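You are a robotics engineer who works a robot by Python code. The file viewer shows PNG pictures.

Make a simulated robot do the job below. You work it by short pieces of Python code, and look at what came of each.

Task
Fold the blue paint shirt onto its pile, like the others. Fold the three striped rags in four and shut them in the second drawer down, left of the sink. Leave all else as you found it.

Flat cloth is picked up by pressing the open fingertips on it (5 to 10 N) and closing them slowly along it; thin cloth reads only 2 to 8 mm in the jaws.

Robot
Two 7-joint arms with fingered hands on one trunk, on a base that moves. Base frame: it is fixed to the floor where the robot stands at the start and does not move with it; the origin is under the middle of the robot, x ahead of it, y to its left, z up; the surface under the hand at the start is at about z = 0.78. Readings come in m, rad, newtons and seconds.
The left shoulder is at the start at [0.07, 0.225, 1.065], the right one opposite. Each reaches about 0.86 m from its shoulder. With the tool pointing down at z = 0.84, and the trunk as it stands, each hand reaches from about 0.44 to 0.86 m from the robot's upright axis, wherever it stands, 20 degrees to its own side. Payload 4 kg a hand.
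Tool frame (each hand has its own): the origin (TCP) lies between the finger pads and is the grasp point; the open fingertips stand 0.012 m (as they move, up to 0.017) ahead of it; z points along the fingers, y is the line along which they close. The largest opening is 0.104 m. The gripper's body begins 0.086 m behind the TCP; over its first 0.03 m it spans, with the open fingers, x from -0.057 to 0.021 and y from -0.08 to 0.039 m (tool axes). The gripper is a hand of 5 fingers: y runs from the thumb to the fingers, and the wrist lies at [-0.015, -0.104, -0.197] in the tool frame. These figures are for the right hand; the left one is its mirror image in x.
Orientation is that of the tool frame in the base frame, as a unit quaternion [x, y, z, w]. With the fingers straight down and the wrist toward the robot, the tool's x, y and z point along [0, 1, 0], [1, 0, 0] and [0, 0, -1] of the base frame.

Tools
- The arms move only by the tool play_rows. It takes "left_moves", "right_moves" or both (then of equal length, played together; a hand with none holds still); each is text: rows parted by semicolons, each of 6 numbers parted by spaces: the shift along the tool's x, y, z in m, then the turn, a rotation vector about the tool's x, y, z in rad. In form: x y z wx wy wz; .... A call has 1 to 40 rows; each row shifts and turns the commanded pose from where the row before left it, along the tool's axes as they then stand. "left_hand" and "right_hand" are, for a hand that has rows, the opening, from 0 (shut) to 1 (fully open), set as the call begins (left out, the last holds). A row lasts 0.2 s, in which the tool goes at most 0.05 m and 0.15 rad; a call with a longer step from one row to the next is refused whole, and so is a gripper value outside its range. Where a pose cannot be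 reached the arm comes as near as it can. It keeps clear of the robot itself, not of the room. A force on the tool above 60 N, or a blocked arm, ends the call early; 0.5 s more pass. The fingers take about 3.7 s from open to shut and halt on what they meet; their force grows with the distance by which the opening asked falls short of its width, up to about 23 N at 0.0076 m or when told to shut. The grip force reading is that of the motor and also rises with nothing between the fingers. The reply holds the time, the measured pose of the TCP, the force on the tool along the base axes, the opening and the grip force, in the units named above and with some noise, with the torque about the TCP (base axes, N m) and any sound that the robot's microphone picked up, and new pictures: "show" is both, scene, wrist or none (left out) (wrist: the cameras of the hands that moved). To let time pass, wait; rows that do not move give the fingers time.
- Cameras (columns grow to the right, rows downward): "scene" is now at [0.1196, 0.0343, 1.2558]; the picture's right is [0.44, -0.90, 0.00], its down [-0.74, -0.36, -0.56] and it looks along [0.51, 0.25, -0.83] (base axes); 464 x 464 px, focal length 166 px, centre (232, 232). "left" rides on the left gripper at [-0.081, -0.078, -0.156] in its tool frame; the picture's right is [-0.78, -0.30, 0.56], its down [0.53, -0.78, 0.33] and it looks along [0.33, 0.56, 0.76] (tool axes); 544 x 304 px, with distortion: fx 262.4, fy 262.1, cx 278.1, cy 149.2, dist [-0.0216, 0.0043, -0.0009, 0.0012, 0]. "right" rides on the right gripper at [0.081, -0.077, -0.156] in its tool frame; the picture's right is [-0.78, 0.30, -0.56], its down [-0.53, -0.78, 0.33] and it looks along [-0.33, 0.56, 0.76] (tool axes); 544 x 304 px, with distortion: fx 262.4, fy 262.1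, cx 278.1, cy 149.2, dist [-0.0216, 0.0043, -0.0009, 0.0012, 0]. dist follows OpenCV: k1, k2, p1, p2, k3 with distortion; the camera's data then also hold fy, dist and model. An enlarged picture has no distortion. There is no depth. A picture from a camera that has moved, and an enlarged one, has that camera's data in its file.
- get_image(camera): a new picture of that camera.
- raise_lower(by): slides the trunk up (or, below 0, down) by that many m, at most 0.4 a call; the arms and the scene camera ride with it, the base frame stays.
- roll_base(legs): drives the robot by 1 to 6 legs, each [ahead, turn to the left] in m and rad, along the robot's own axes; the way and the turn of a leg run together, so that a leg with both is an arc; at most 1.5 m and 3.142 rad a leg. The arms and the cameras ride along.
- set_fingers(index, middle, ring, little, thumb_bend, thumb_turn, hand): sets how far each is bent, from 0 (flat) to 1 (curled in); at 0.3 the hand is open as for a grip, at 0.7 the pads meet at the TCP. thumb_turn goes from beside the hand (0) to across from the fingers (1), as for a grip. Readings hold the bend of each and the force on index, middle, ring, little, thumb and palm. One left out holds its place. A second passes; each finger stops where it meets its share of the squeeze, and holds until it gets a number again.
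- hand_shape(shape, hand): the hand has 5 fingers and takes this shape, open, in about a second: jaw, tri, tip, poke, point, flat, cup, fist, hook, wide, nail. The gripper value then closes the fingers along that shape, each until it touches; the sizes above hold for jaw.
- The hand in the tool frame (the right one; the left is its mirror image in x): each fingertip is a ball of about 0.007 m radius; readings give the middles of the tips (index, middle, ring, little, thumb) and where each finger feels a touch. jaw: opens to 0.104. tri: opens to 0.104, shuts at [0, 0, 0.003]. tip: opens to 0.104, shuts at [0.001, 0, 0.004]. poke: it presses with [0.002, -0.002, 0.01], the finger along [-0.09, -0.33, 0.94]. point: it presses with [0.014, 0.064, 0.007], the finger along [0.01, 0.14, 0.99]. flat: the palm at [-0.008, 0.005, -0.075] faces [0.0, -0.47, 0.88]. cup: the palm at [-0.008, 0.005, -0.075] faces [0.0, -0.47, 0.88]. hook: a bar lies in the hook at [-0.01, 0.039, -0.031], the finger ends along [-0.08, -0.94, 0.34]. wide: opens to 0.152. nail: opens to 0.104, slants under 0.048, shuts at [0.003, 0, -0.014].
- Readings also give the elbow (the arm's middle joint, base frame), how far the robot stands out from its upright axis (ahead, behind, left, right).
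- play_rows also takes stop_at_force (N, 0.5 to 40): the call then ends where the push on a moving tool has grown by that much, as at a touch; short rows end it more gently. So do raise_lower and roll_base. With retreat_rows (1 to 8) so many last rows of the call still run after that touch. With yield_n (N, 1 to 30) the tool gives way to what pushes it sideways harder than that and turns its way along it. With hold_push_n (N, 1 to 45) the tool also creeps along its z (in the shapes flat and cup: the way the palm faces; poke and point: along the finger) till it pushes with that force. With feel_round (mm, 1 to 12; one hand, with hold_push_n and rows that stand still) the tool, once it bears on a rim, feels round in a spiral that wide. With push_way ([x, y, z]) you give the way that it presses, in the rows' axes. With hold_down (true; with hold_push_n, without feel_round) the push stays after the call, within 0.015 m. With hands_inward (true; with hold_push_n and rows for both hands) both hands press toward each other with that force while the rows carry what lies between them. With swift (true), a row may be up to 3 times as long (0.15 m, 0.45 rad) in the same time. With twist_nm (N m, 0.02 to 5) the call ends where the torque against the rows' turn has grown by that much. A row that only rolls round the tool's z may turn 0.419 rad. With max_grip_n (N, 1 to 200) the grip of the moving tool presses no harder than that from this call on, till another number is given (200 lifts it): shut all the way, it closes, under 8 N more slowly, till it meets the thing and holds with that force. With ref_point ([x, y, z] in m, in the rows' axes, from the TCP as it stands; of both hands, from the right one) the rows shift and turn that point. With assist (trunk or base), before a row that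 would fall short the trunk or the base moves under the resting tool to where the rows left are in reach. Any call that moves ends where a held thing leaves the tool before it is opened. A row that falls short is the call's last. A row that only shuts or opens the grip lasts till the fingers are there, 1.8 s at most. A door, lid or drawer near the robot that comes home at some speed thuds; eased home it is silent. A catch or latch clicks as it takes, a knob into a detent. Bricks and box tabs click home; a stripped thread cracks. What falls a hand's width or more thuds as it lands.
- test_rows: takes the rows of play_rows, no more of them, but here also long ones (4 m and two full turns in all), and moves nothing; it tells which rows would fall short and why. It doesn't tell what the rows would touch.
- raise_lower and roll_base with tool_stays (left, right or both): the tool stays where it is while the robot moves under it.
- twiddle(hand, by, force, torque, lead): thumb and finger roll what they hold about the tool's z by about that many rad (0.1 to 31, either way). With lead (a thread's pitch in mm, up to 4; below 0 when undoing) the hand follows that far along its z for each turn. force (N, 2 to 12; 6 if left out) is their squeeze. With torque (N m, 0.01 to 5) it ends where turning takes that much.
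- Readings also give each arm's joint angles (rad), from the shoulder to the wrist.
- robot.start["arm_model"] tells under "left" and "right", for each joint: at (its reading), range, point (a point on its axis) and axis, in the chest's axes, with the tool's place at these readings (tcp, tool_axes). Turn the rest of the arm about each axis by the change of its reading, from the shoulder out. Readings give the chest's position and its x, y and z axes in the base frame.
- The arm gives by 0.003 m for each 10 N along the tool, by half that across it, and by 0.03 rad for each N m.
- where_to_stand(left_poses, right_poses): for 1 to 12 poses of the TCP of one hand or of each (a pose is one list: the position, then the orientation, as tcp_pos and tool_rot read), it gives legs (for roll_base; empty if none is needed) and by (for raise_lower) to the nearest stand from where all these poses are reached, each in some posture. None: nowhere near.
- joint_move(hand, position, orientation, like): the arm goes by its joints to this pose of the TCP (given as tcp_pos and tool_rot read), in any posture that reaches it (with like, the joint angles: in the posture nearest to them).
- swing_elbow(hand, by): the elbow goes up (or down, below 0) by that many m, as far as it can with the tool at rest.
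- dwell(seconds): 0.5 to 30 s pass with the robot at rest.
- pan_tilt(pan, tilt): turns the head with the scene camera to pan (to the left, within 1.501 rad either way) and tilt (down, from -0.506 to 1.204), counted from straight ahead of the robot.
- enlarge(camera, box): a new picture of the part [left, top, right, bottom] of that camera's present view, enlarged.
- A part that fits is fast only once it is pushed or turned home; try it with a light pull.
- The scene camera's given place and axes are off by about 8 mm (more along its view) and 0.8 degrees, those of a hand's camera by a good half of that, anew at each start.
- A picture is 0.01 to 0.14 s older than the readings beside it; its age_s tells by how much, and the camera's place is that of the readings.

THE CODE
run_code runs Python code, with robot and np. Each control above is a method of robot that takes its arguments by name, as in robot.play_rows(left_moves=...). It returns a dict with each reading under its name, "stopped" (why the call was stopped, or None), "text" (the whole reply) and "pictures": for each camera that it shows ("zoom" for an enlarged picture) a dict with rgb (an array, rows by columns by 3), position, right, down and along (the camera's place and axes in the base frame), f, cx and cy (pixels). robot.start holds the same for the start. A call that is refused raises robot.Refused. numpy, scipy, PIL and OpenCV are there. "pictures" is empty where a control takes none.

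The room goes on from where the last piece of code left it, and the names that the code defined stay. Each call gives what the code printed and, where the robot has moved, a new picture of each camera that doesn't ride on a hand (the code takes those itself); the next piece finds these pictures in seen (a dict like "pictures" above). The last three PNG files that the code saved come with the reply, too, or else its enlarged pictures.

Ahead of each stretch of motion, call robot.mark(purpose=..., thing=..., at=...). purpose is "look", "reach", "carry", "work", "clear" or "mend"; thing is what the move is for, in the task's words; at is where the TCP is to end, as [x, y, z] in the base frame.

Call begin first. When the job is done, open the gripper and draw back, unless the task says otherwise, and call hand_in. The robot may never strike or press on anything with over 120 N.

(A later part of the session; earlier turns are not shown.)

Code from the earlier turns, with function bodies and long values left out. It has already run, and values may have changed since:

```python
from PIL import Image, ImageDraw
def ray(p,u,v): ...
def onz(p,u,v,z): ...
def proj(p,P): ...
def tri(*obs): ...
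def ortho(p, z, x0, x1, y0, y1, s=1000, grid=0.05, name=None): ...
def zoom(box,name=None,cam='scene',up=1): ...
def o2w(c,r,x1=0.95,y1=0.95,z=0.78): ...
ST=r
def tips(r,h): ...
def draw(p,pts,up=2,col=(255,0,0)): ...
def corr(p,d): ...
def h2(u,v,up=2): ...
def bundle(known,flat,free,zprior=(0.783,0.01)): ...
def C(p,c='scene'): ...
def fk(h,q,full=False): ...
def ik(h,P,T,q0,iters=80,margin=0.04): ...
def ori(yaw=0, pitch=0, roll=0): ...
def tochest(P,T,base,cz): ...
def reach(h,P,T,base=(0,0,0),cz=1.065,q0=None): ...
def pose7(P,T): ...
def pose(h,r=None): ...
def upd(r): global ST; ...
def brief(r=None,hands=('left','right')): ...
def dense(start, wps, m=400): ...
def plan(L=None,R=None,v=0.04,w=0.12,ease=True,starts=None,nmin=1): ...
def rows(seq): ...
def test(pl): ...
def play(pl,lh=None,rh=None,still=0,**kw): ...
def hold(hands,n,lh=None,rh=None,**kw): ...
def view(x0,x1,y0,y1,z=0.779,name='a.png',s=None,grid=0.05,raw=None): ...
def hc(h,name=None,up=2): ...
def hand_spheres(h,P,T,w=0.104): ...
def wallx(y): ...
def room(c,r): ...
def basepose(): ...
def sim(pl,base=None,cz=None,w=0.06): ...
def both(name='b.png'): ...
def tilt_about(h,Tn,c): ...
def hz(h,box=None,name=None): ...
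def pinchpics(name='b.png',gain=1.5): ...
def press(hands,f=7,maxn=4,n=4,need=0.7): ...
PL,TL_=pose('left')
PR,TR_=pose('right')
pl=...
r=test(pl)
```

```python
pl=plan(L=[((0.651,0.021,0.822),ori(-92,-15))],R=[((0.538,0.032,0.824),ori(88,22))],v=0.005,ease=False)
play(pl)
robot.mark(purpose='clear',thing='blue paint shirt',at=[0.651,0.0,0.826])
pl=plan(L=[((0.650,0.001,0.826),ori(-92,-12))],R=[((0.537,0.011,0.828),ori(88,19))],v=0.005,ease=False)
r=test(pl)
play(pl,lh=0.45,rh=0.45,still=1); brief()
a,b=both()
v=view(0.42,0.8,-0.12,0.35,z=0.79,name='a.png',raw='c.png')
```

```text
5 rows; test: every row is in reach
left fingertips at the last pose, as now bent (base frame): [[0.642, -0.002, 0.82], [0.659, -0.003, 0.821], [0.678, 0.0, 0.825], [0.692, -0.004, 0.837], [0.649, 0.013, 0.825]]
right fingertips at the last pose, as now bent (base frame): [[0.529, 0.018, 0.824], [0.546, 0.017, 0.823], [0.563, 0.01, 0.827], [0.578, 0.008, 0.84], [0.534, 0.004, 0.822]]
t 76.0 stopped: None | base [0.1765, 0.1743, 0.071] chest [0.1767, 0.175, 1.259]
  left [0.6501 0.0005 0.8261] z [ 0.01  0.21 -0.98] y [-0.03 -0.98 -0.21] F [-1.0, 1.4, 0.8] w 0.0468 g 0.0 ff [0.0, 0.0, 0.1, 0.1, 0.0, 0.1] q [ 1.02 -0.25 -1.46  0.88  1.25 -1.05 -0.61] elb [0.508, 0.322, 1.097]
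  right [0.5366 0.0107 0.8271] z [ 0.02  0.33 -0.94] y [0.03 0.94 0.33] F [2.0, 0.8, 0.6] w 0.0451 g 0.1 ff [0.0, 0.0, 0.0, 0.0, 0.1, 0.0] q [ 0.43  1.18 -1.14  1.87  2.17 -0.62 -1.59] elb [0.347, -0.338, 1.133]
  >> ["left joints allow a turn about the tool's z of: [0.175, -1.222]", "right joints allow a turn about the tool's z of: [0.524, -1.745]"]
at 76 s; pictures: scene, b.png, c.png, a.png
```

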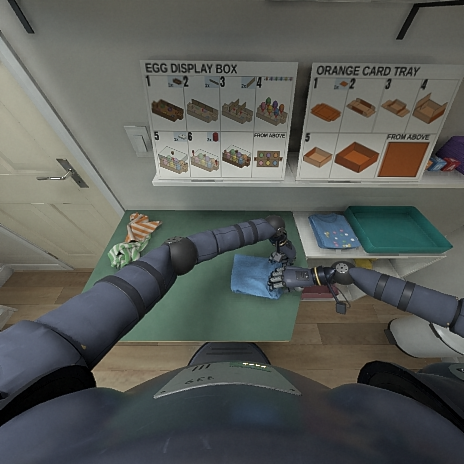

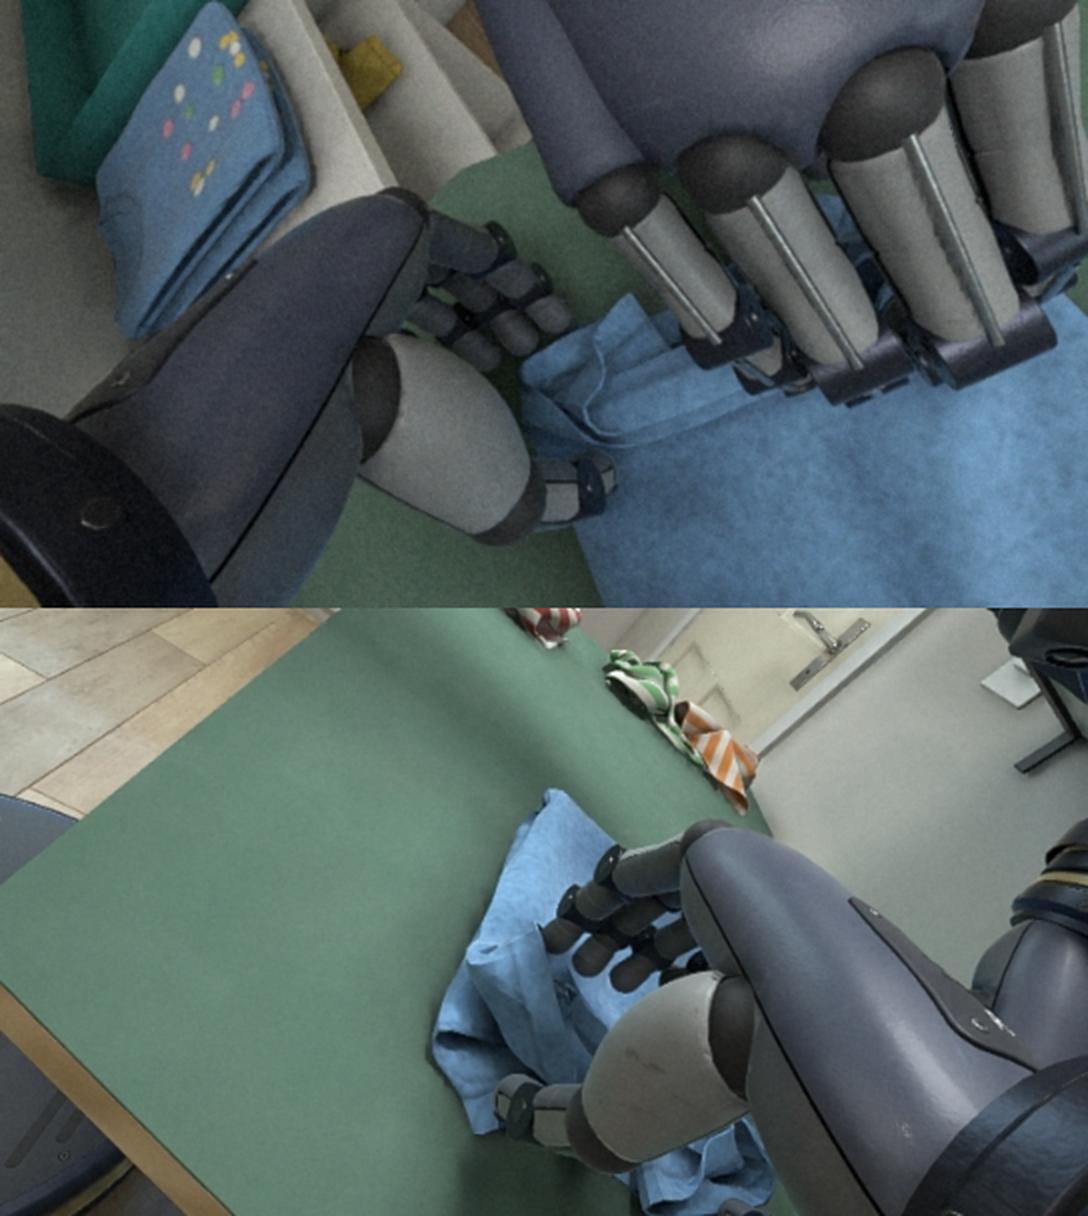

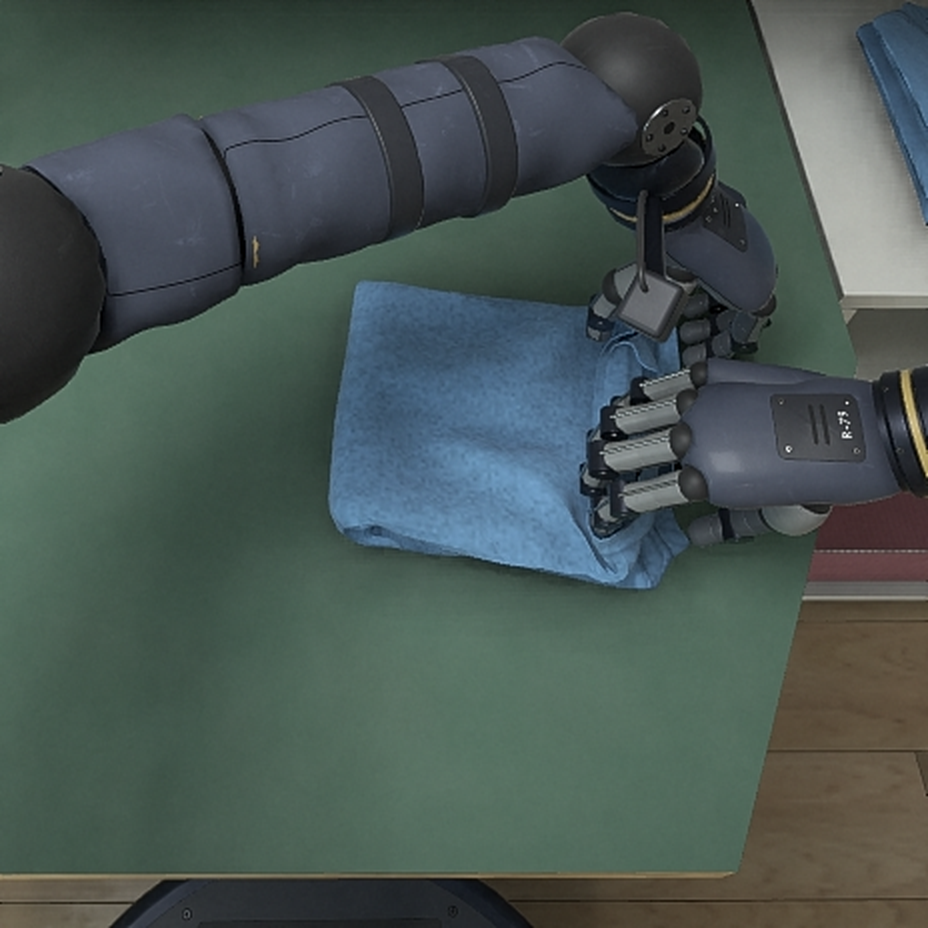

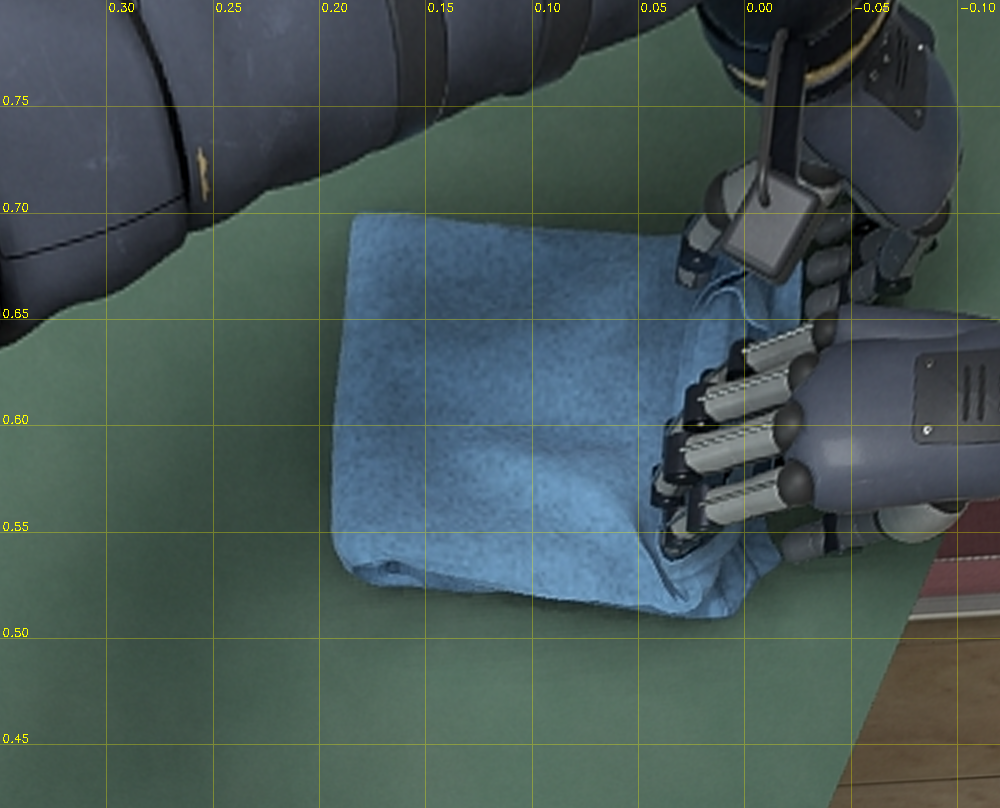

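```python
a=hz('left',[220,110,420,260]);b=hz('right',[190,120,400,304])
im=np.vstack([a['rgb'],b['rgb']]).astype(float)*1.5
Image.fromarray(np.clip(im,0,255).astype(np.uint8)).resize((im.shape[1]*2,im.shape[0]*2),Image.LANCZOS).save('b.png')
v=view(0.5,0.72,-0.06,0.12,z=0.80,name='a.png',raw='c.png')
print(tips(ST,'left'),tips(ST,'right'))
```

```text
[[ 0.6436 -0.0284  0.8156]
 [ 0.6608 -0.028   0.8161]
 [ 0.6761 -0.0306  0.82  ]
 [ 0.6922 -0.0359  0.8306]
 [ 0.6507  0.0311  0.8296]] [[ 0.5316  0.0417  0.8337]
 [ 0.5487  0.0394  0.8326]
 [ 0.5658  0.0394  0.8374]
 [ 0.5794  0.0365  0.8494]
 [ 0.536  -0.0181  0.8145]]
at 76 s; pictures: b.png, c.png, a.png
```

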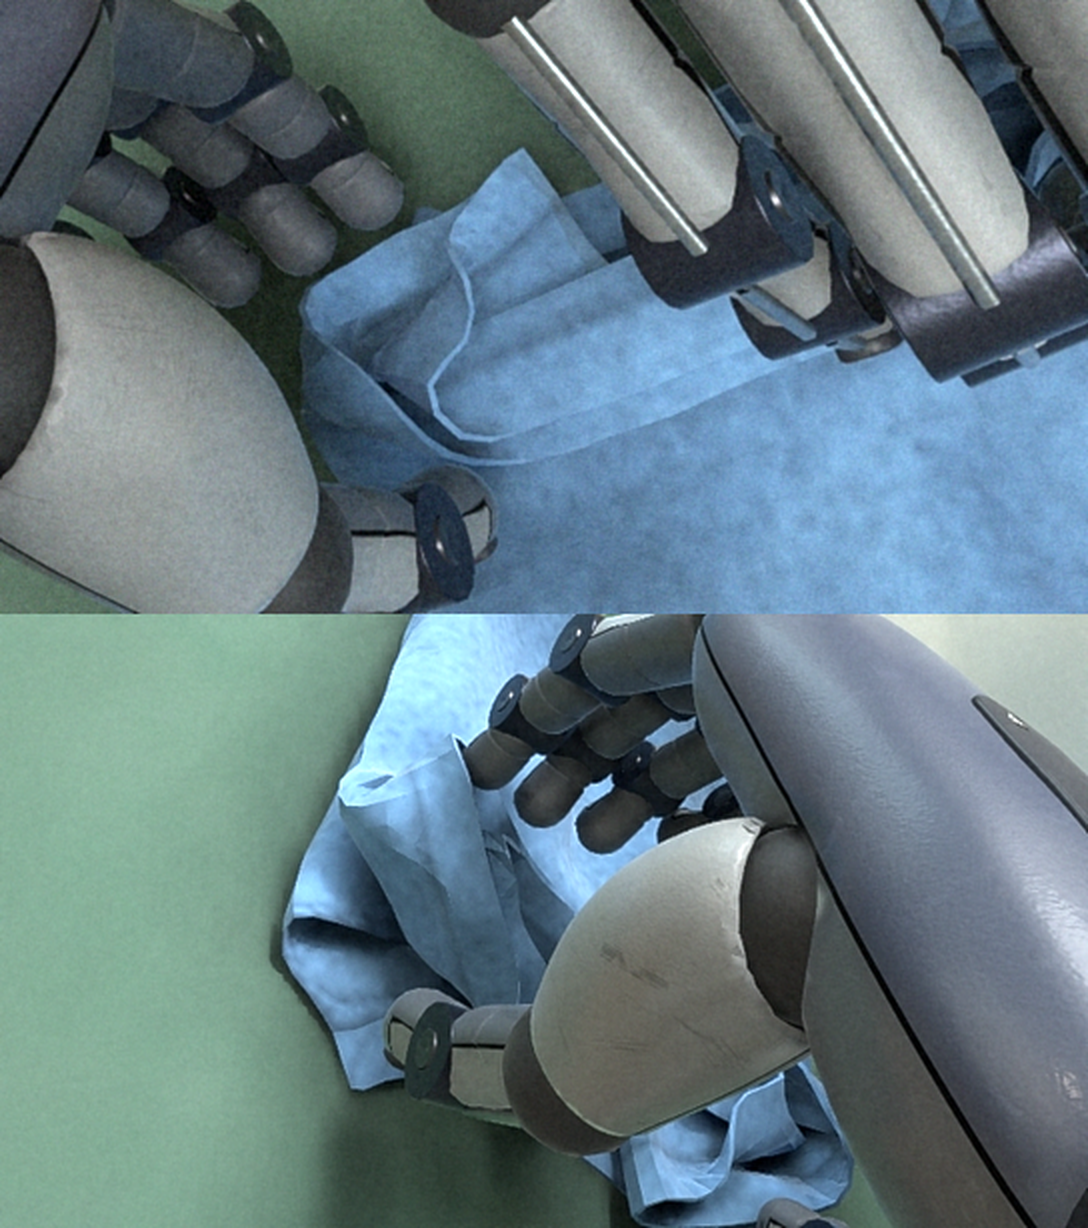

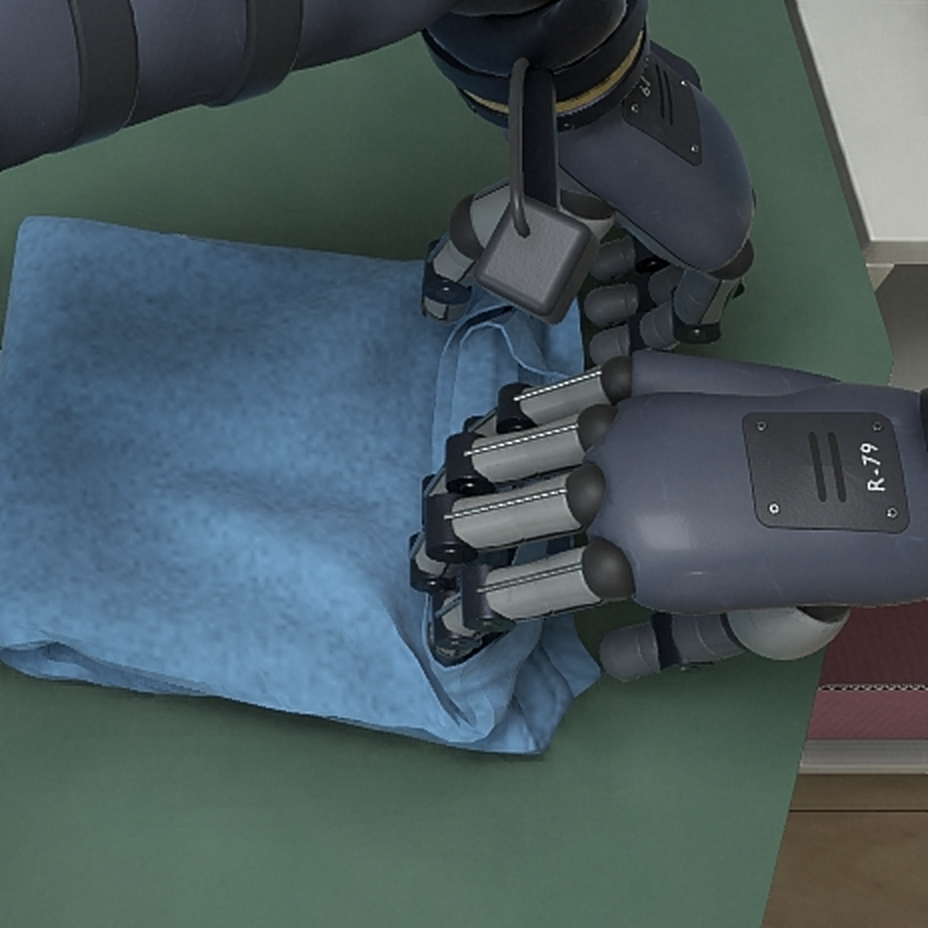

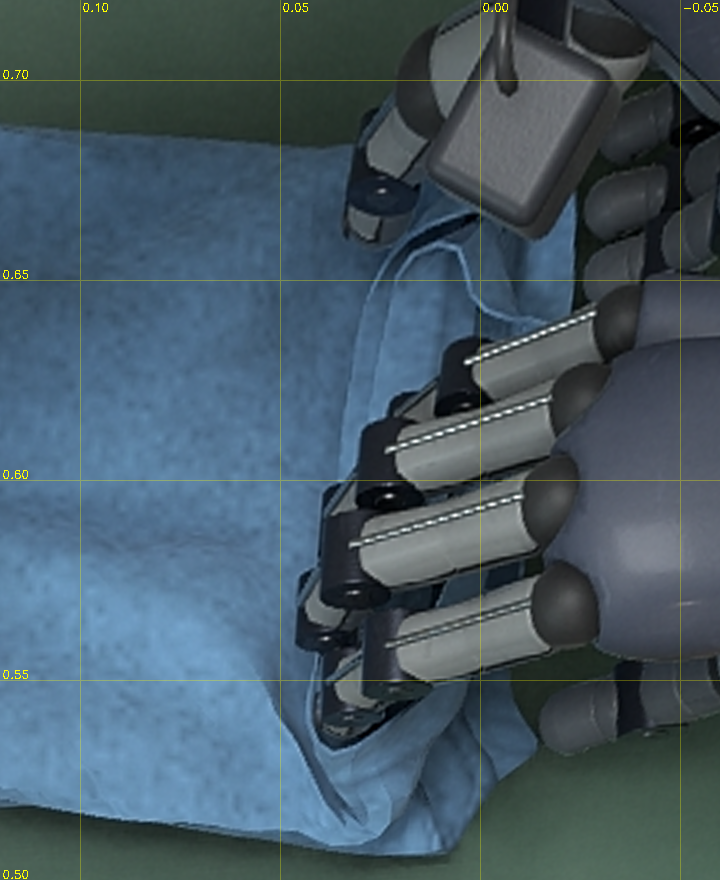

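```python
robot.mark(purpose='work',thing='blue paint shirt',at=[0.545,-0.055,0.814])
pl=plan(L=[((0.648,0.010,0.8165),ori(-92,-3)),((0.647,-0.015,0.815),ori(-92,2)),((0.646,-0.045,0.815),ori(-92,8))],
        R=[((0.541,0.022,0.816),ori(88,6)),((0.541,-0.015,0.814),ori(88,3)),((0.541,-0.052,0.813),ori(88,3))],v=0.012,w=0.08)
sim(pl,w=0.045);r=test(pl)
if 'every row' in r['text']:
    play(pl);brief()
    a,b=both()
    v=view(0.45,0.75,-0.1,0.25,z=0.795,name='a.png',raw='c.png')
```

```text
left err 0.0001 at 10/11 {'wall': (0.271, 3, 11), 'shelf': (0.077, 0, 11), 'tips': (0.017, 11, 3), 'table': (0.054, 3, 4)} q end [ 0.88 -0.22 -1.31  0.85  1.4  -0.82 -0.91]
right err 0.0003 at 4/11 {'wall': (0.397, 4, 11), 'shelf': (0.207, 7, 11), 'tips': (0.017, 11, 3), 'table': (0.055, 10, 4)} q end [ 0.61  1.26 -1.31  1.9   1.83 -0.66 -1.26]
hands apart 0.022 at row 5 (9,7)
11 rows; test: every row is in reach
left fingertips at the last pose, as now bent (base frame): [[0.638, -0.076, 0.815], [0.655, -0.075, 0.815], [0.671, -0.076, 0.819], [0.687, -0.077, 0.831], [0.646, -0.014, 0.808]]
right fingertips at the last pose, as now bent (base frame): [[0.536, -0.02, 0.811], [0.553, -0.022, 0.811], [0.57, -0.021, 0.815], [0.584, -0.021, 0.827], [0.54, -0.083, 0.809]]
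t 78.9 stopped: None | base [0.1765, 0.1743, 0.071] chest [0.1767, 0.1752, 1.2596]
  left [ 0.6452 -0.0445  0.8148] z [-0.   -0.14 -0.99] y [-0.04 -0.99  0.14] F [-0.8, -0.1, -0.6] w 0.0468 g 0.1 ff [0.0, 0.0, 0.1, 0.0, 0.0, 0.0] q [ 0.96 -0.2  -1.49  0.86  1.58 -0.73 -0.9 ] elb [0.499, 0.336, 1.078]
  right [ 0.5409 -0.0517  0.8135] z [-0.    0.05 -1.  ] y [0.04 1.   0.05] F [1.9, 1.2, 3.8] w 0.0463 g 0.0 ff [0.1, 0.0, 0.0, 0.1, 0.0, 0.0] q [ 0.6   1.25 -1.28  1.9   1.82 -0.67 -1.25] elb [0.354, -0.347, 1.162]
  >> ["left joints allow a turn about the tool's z of: [0.175, -0.175]", "right joints allow a turn about the tool's z of: [0.349, -3.316]"]
at 79 s; pictures: scene, b.png, c.png, a.png
```

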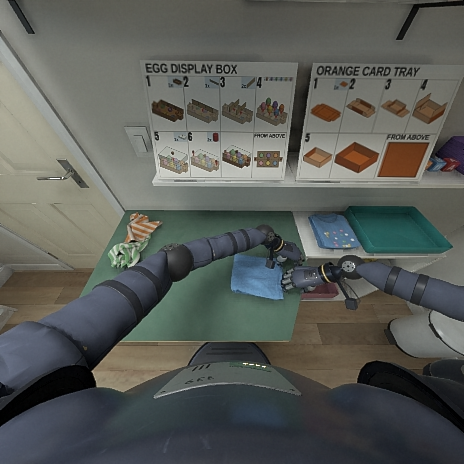

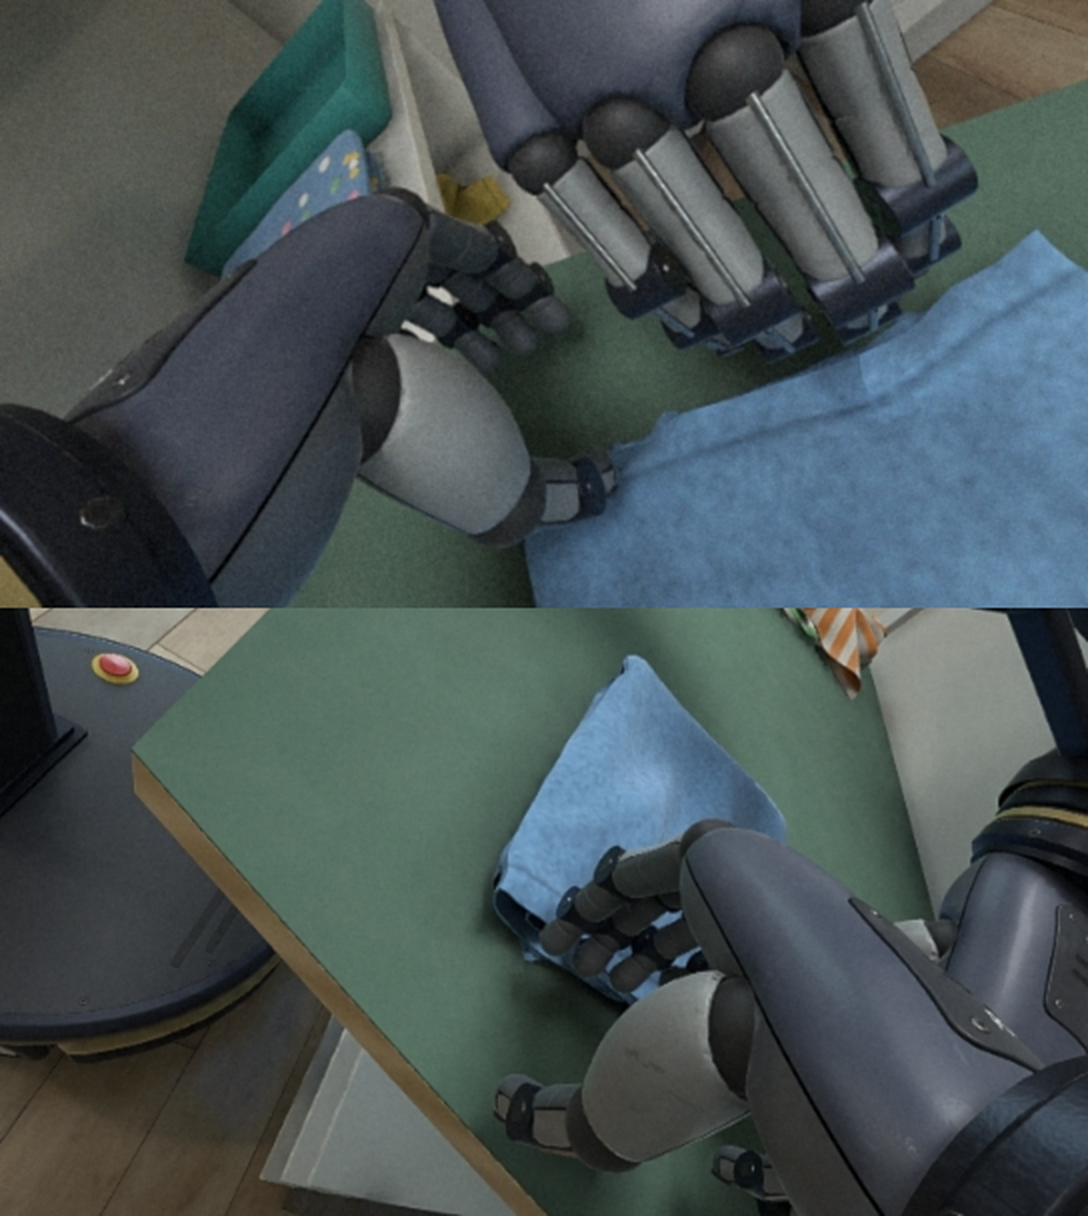

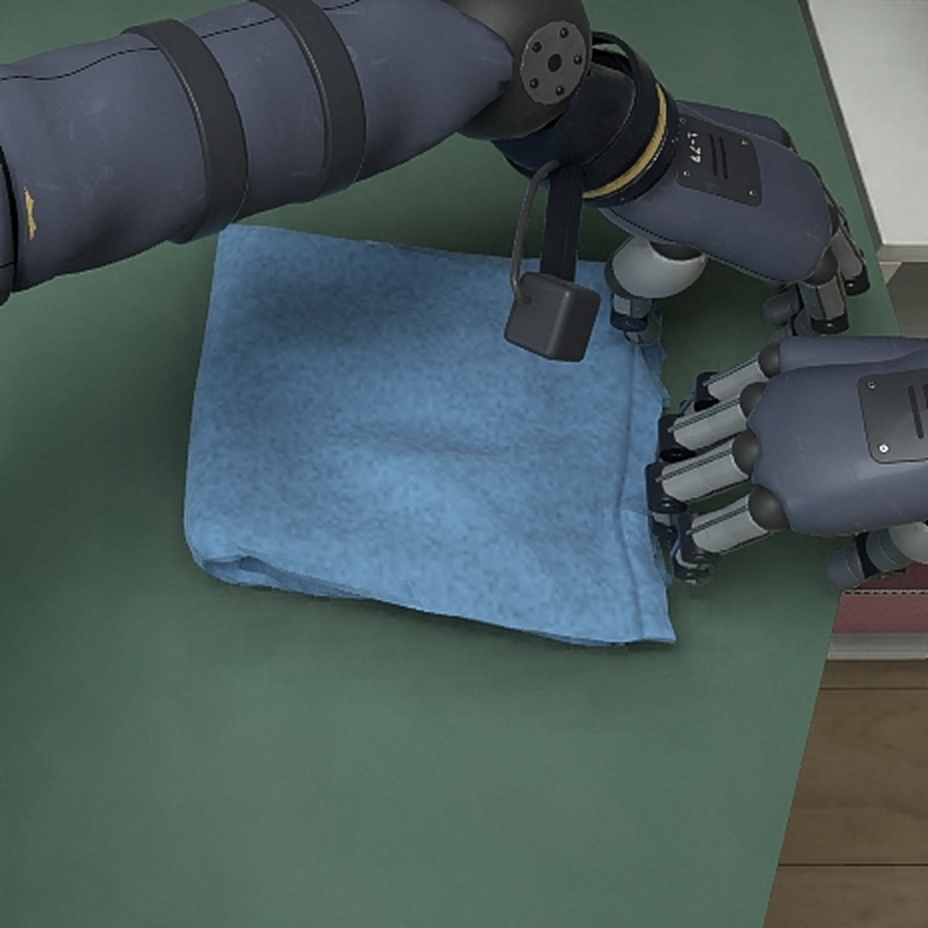

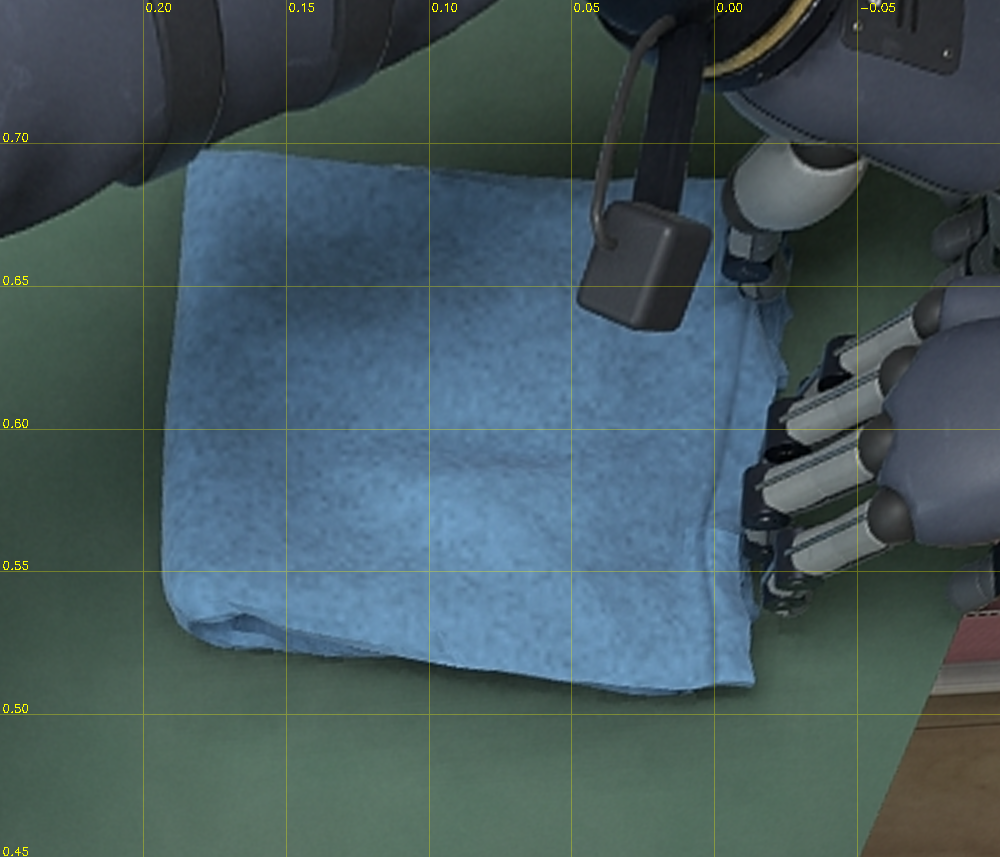

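```python
robot.mark(purpose='reach',thing='blue paint shirt',at=[0.595,0.006,0.799])
pl=plan(L=[((0.648,-0.03,0.85),ori(-92,6)),((0.645,0.14,0.90),ori(-75,4)),((0.59,0.40,0.95),ori(-45,0)),((0.56,0.47,0.96),ori(-35,0))],
        R=[((0.541,-0.05,0.835),ori(88,4)),((0.56,-0.03,0.845),ori(87,6)),((0.592,0.002,0.835),ori(86,8)),((0.594,0.004,0.803),ori(86,8))],v=0.045,w=0.13)
sim(pl,w=0.05);r=test(pl)
if 'every row' in r['text']:
    play(pl,lh=0.5,rh=0.5)
    press(['right']); brief()
    print(ST['right_wrist_torque'],tips(ST,'right'))
    b=hz('right',[160,100,400,304],'b.png')
    v=view(0.45,0.75,-0.1,0.25,z=0.795,name='a.png')
```

```text
left err 0.0003 at 2/14 {'wall': (0.271, 1, 11), 'shelf': (0.077, 2, 11), 'tips': (0.016, 0, 3), 'table': (0.061, 0, 4)} q end [ 1.12  1.49 -1.49  2.28  1.15 -0.68  0.23]
right err 0.0002 at 2/14 {'wall': (0.345, 14, 7), 'shelf': (0.16, 11, 11), 'tips': (0.005, 14, 3), 'table': (0.049, 14, 4)} q end [ 0.64  1.05 -1.26  1.74  1.85 -0.68 -1.24]
hands apart 0.021 at row 0 (6,7)
14 rows; test: every row is in reach
left fingertips at the last pose, as now bent (base frame): [[0.582, 0.447, 0.957], [0.591, 0.461, 0.957], [0.601, 0.474, 0.961], [0.611, 0.486, 0.973], [0.534, 0.487, 0.958]]
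right fingertips at the last pose, as now bent (base frame): [[0.59, 0.035, 0.803], [0.607, 0.034, 0.803], [0.624, 0.033, 0.807], [0.638, 0.033, 0.819], [0.592, -0.027, 0.795]]
t 85.2 stopped: None | base [0.1764, 0.1743, 0.071] chest [0.1765, 0.1754, 1.2587]
  left [0.5598 0.4699 0.9605] z [-0. -0. -1.] y [ 0.82 -0.57 -0.  ] F [-0.8, 0.4, 1.4] w 0.0514 g 0.2 ff [0.0, 0.0, 0.1, 0.0, 0.1, 0.0] q [ 1.09  1.49 -1.45  2.28  1.16 -0.69  0.22] elb [0.253, 0.734, 1.239]
  right [0.5935 0.0058 0.7968] z [ 0.01  0.14 -0.99] y [0.07 0.99 0.14] F [-0.2, -3.4, 5.1] w 0.0516 g 0.2 ff [0.0, 0.0, 0.0, 0.1, 1.0, 0.0] q [ 0.65  1.04 -1.28  1.72  1.86 -0.66 -1.25] elb [0.394, -0.312, 1.117]
  >> ["right joints allow a turn about the tool's z of: [0.349, -2.793]"]
[0.05, 0.14, 0.17] [[ 0.5904  0.0393  0.796 ]
 [ 0.6068  0.0388  0.7969]
 [ 0.624   0.0362  0.801 ]
 [ 0.6384  0.0369  0.8135]
 [ 0.5914 -0.0288  0.7893]]
at 85 s; pictures: scene, b.png, a.png
```

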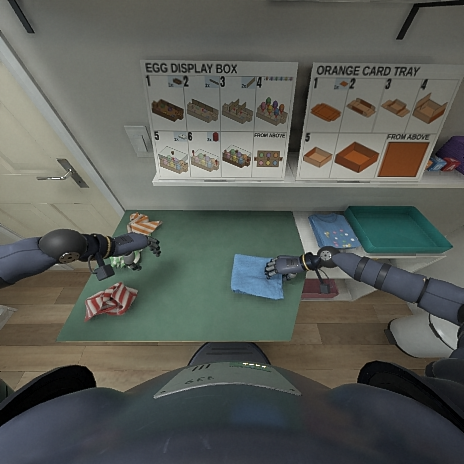

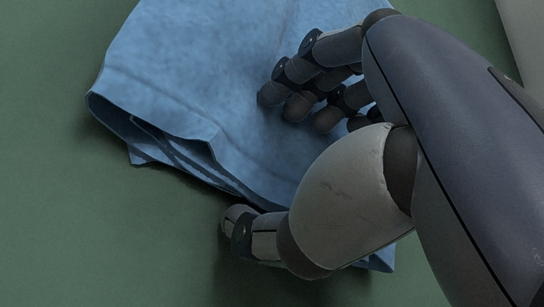

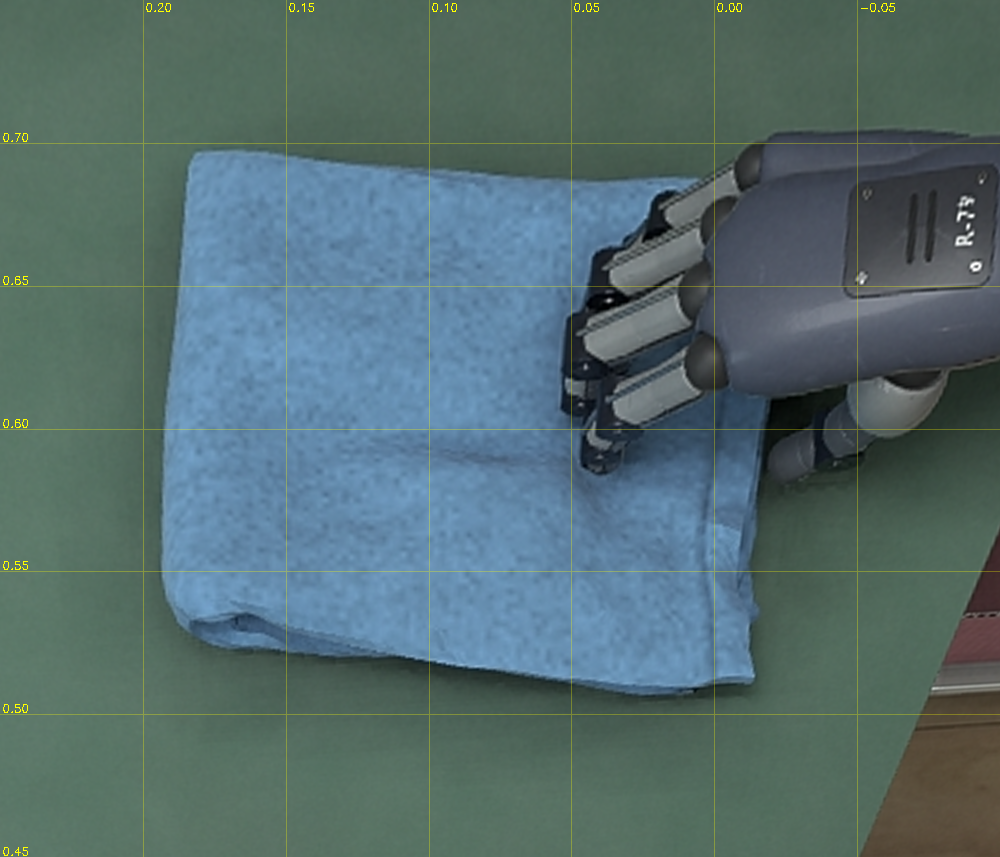

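```python
robot.mark(purpose='carry',thing='blue paint shirt',at=[0.915,-0.29,0.865])
P,T=pose('right'); F=P+T@np.array([-0.0025,0.033,0.004])
seq=[(P,T)]
for k in range(1,10):
    s_=k/9; yf=0.033-0.025*s_; p=8+11*s_**1.6
    Tn=ori(86,p); seq.append((F-Tn@np.array([-0.0025,yf,0.004]),Tn))
play({'right':seq},rh=0,still=3); brief(hands=['right'])
print(ST['right_fingertips'],tips(ST,'right'))
b=hz('right',[160,100,400,304],'b.png')
v=view(0.45,0.75,-0.1,0.25,z=0.795,name='a.png')
```

```text
t 88.0 stopped: None | base [0.1764, 0.1743, 0.071] chest [0.1764, 0.1754, 1.2587]
  right [0.5957 0.03   0.7985] z [ 0.02  0.33 -0.94] y [0.06 0.94 0.33] F [0.4, -1.3, 4.4] w 0.0 g 22.9 ff [0.1, 0.1, 0.0, 0.0, 0.1, 0.1] q [ 0.51  0.99 -1.13  1.64  2.14 -0.7  -1.56] elb [0.381, -0.303, 1.092]
  >> ["right joints allow a turn about the tool's z of: [0.524, -2.618]"]
[[0.0066, 0.002, 0.0039], [-0.0123, 0.0011, 0.0039], [-0.0283, 0.0002, 0.0008], [-0.0421, 0.0007, -0.0122], [-0.0002, -0.0104, 0.0037]] [[0.5893 0.0336 0.7955]
 [0.6081 0.0315 0.7952]
 [0.624  0.0286 0.7978]
 [0.6375 0.0238 0.8102]
 [0.5953 0.0214 0.7916]]
at 88 s; pictures: scene, b.png, a.png
```

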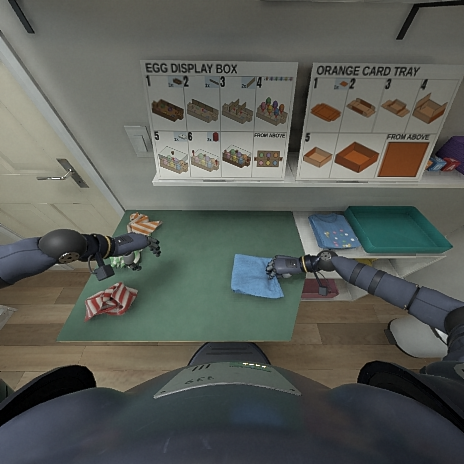

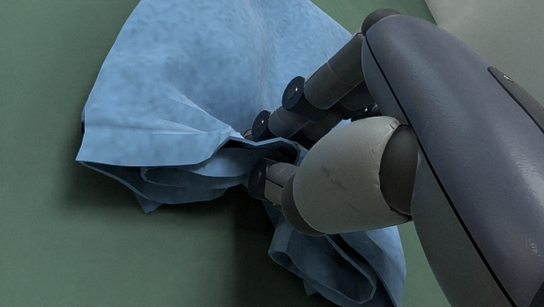

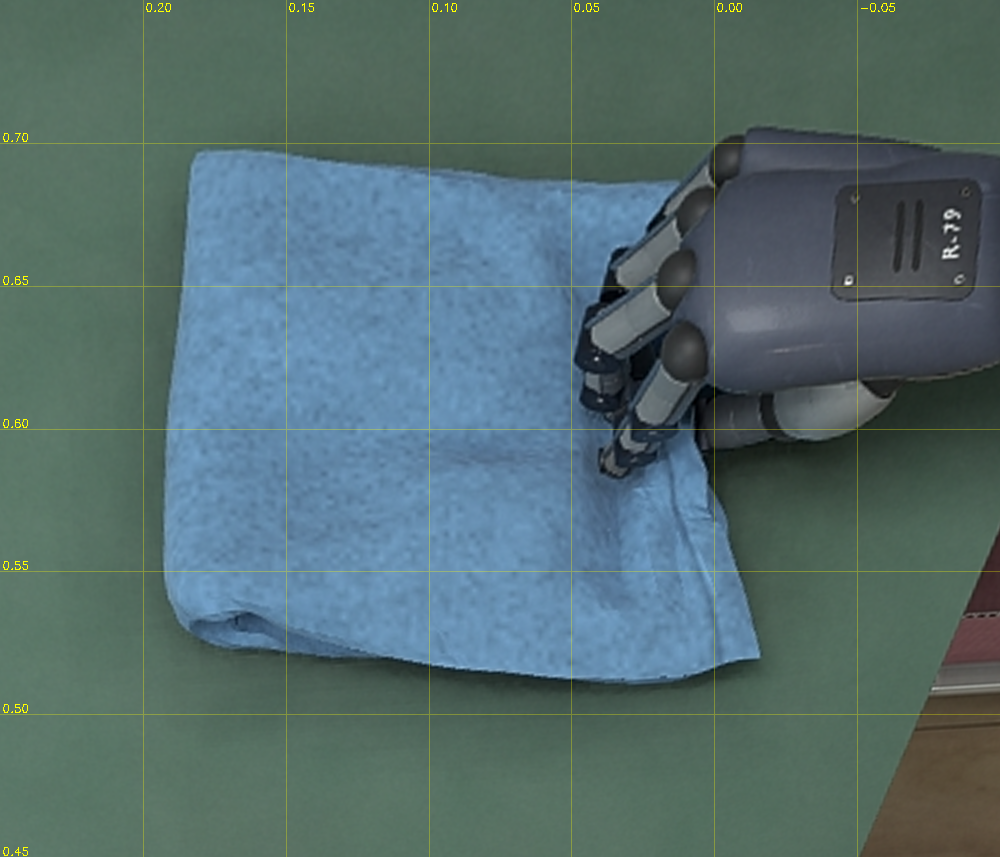

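```python
pl=plan(R=[((0.596,0.032,0.825),ori(86,18)),((0.597,0.045,0.885),ori(86,15))],v=0.018)
play(pl); brief(hands=['right'])
b=hz('right',[130,60,430,304],'b.png')
v=view(0.45,0.75,-0.1,0.25,z=0.82,name='a.png',raw='c.png')
a=hc('left','a.png')
```

```text
t 89.8 stopped: None | base [0.1764, 0.1743, 0.071] chest [0.1769, 0.1754, 1.2587]
  right [0.5966 0.0457 0.8841] z [ 0.02  0.26 -0.97] y [0.07 0.96 0.26] F [-1.0, -2.4, 0.4] w 0.0 g 22.4 ff [0.0, 0.0, 0.1, 0.0, 0.0, 0.0] q [ 0.73  1.1  -1.22  1.9   1.91 -0.68 -1.12] elb [0.396, -0.322, 1.139]
  >> ["right joints allow a turn about the tool's z of: [0.349, -2.793]"]
at 90 s; pictures: scene, b.png, c.png, a.png
```

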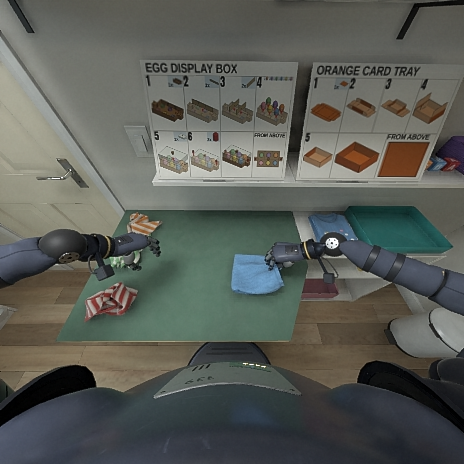

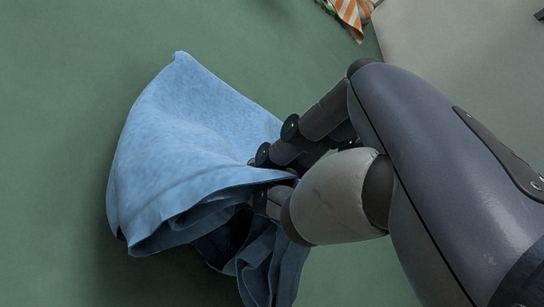

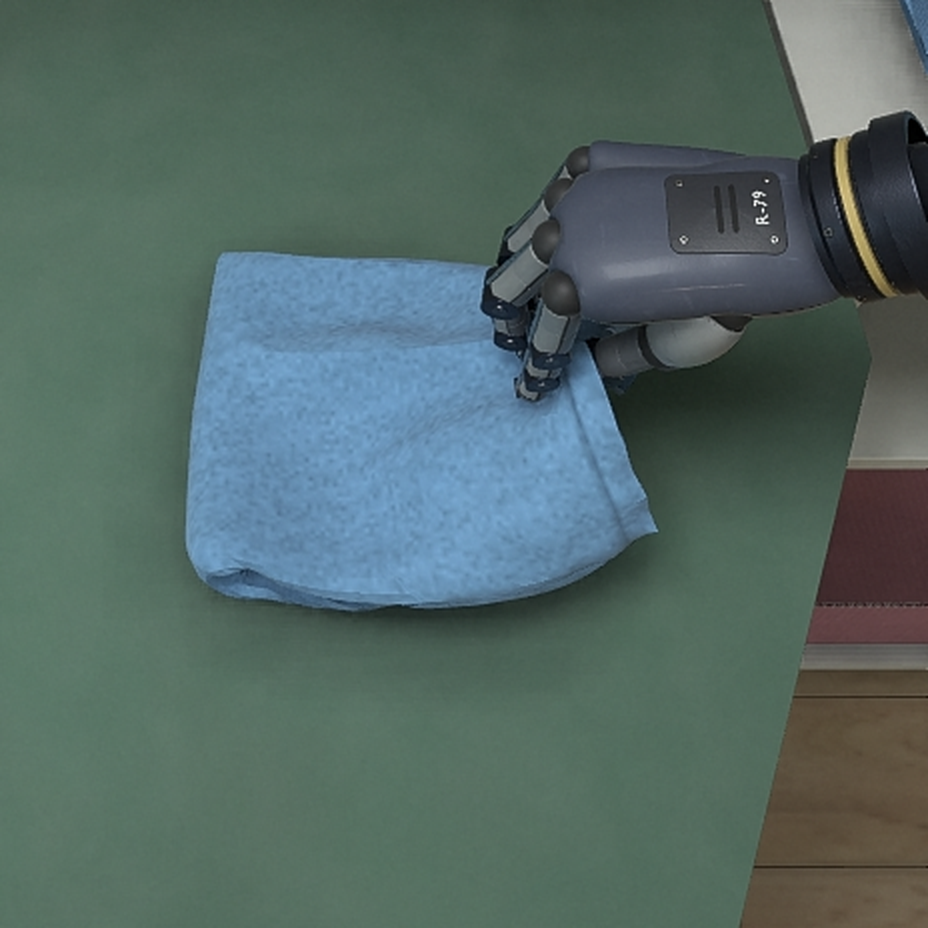

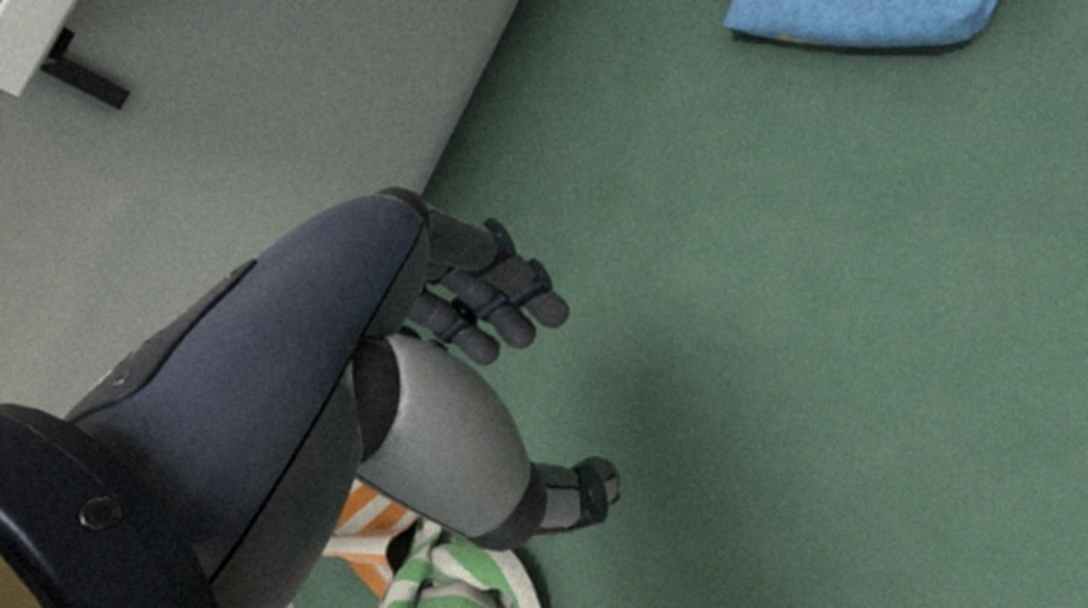

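```python
b=hz('right',[170,150,350,304])
im=np.clip(255*(b['rgb']/255.)**0.6,0,255).astype(np.uint8)
Image.fromarray(im).resize((im.shape[1]*2,im.shape[0]*2),Image.LANCZOS).save('b.png')
```

```text
at 90 s; pictures: b.png
```

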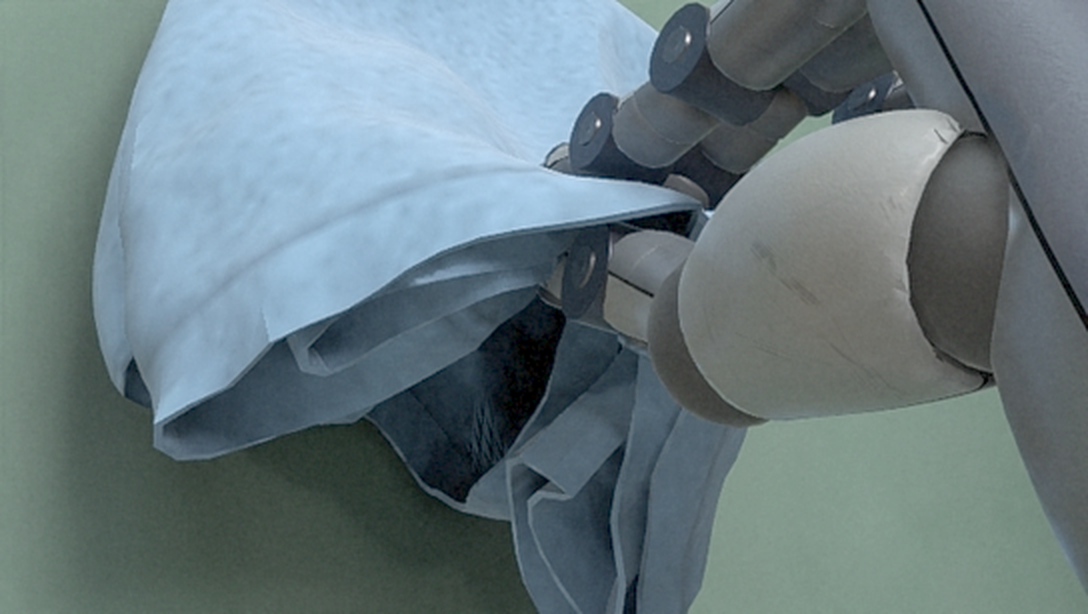

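```python
pl=plan(R=[((0.60,0.07,0.95),ori(84,15)),((0.605,0.06,1.01),ori(68,15)),((0.65,-0.14,1.035),ori(20,22)),((0.69,-0.285,1.035),ori(5,28))],v=0.035,w=0.11)
s0={'right':pl['right'][-1]}
lay=plan(R=[((0.745,-0.298,1.025),ori(5,34)),((0.765,-0.298,0.995),ori(5,35)),((0.83,-0.294,0.965),ori(5,35)),((0.89,-0.289,0.915),ori(5,26)),((0.915,-0.287,0.865),ori(5,15)),((0.96,-0.283,0.86),ori(5,20))],starts=s0)
full={'right':pl['right']+lay['right']}
for base,cz in [(basepose(),1.26),(basepose(),1.16),((0.2,0.1,-0.1),1.2),((0.2,-0.05,0),1.2)]:
    print(base,cz);sim(full,base,cz,w=0.02)
r=test(full)
```

```text
(0.1769, 0.1754, np.float64(0.06554381931568762)) 1.26
right err 0.0066 at 30/30 {'wall': (0.021, 30, 4), 'shelf': (0.022, 24, 6), 'tips': (0.06, 30, 3), 'table': (0.097, 30, 8)} q end [ 1.08  0.53 -0.89  0.12 -1.    0.47  1.89]
hands apart 0.317 at row 3 (4,4)
(0.1769, 0.1754, np.float64(0.06554381931568762)) 1.16
right err 0.0003 at 23/30 {'wall': (0.021, 30, 4), 'shelf': (0.022, 24, 6), 'tips': (0.06, 30, 3), 'table': (0.097, 30, 8)} q end [ 1.53  0.78 -2.28  0.68  0.06  0.25  1.98]
hands apart 0.317 at row 3 (4,4)
(0.2, 0.1, -0.1) 1.2
right err 0.0003 at 29/30 {'wall': (0.021, 30, 4), 'shelf': (0.022, 24, 6), 'tips': (0.06, 30, 3), 'table': (0.097, 30, 8)} q end [ 1.27  0.58 -1.65  0.76  1.53 -0.23  0.05]
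hands apart 0.317 at row 3 (4,4)
(0.2, -0.05, 0) 1.2
right err 0.0170 at 14/30 {'wall': (0.021, 30, 4), 'shelf': (0.022, 24, 6), 'tips': (0.06, 30, 3), 'table': (0.097, 30, 8)} q end [ 1.05  0.59 -1.23  1.14  0.49 -0.57  0.82]
hands apart 0.317 at row 3 (4,4)
30 rows; test: right hand would fall short: row 30 (row 30: the arm is stretched; short by 0.009 m and 0.017 rad; the last pose is in reach with the trunk moved by -0.05 m; with assist the robot looks for a place from which the rows are in reach)
right fingertips at the last pose, as now bent (base frame): [[0.963, -0.278, 0.858], [0.963, -0.295, 0.858], [0.963, -0.312, 0.86], [0.96, -0.326, 0.873], [0.951, -0.285, 0.854]]
at 90 s; pictures: scene
```

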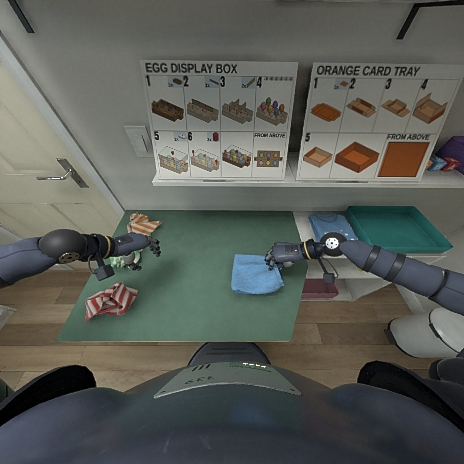

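```python
pl=plan(R=[((0.60,0.07,0.95),ori(84,15)),((0.605,0.06,1.01),ori(68,15)),((0.64,-0.10,1.035),ori(8,22))],v=0.033,w=0.10)
play(pl,still=2); brief(hands=['right'])
def look(P,half,name='c.png',up=2):
    p=robot.get_image(camera='scene')['pictures']['scene'];q=C(p)
    c=proj(q,P)[0];d=np.dot(np.array(P)-q['position'],q['along']);hw=min(232,max(30,half/d*p['f']))
    c=np.clip(c,hw,464-hw)
    return C(zoom([c[0]-hw,c[1]-hw,c[0]+hw,c[1]+hw],name,up=up))
zc=look((0.64,-0.12,0.94),0.2)
b=hc('right','b.png')
```

```text
t 93.7 stopped: None | base [0.1765, 0.1743, 0.071] chest [0.1769, 0.1753, 1.2587]
  right [ 0.6399 -0.1009  1.0354] z [ 0.37  0.05 -0.93] y [0.92 0.13 0.38] F [0.7, -1.6, -1.4] w 0.0 g 23.1 ff [0.0, 0.0, 0.0, 0.1, 0.1, 0.0] q [ 0.65  1.63 -1.04  2.49  0.21 -0.81  1.42] elb [0.289, -0.374, 1.267]
  >> ["right joints allow a turn about the tool's z of: [0.0, -0.524]"]
at 94 s; pictures: scene, c.png, b.png
```

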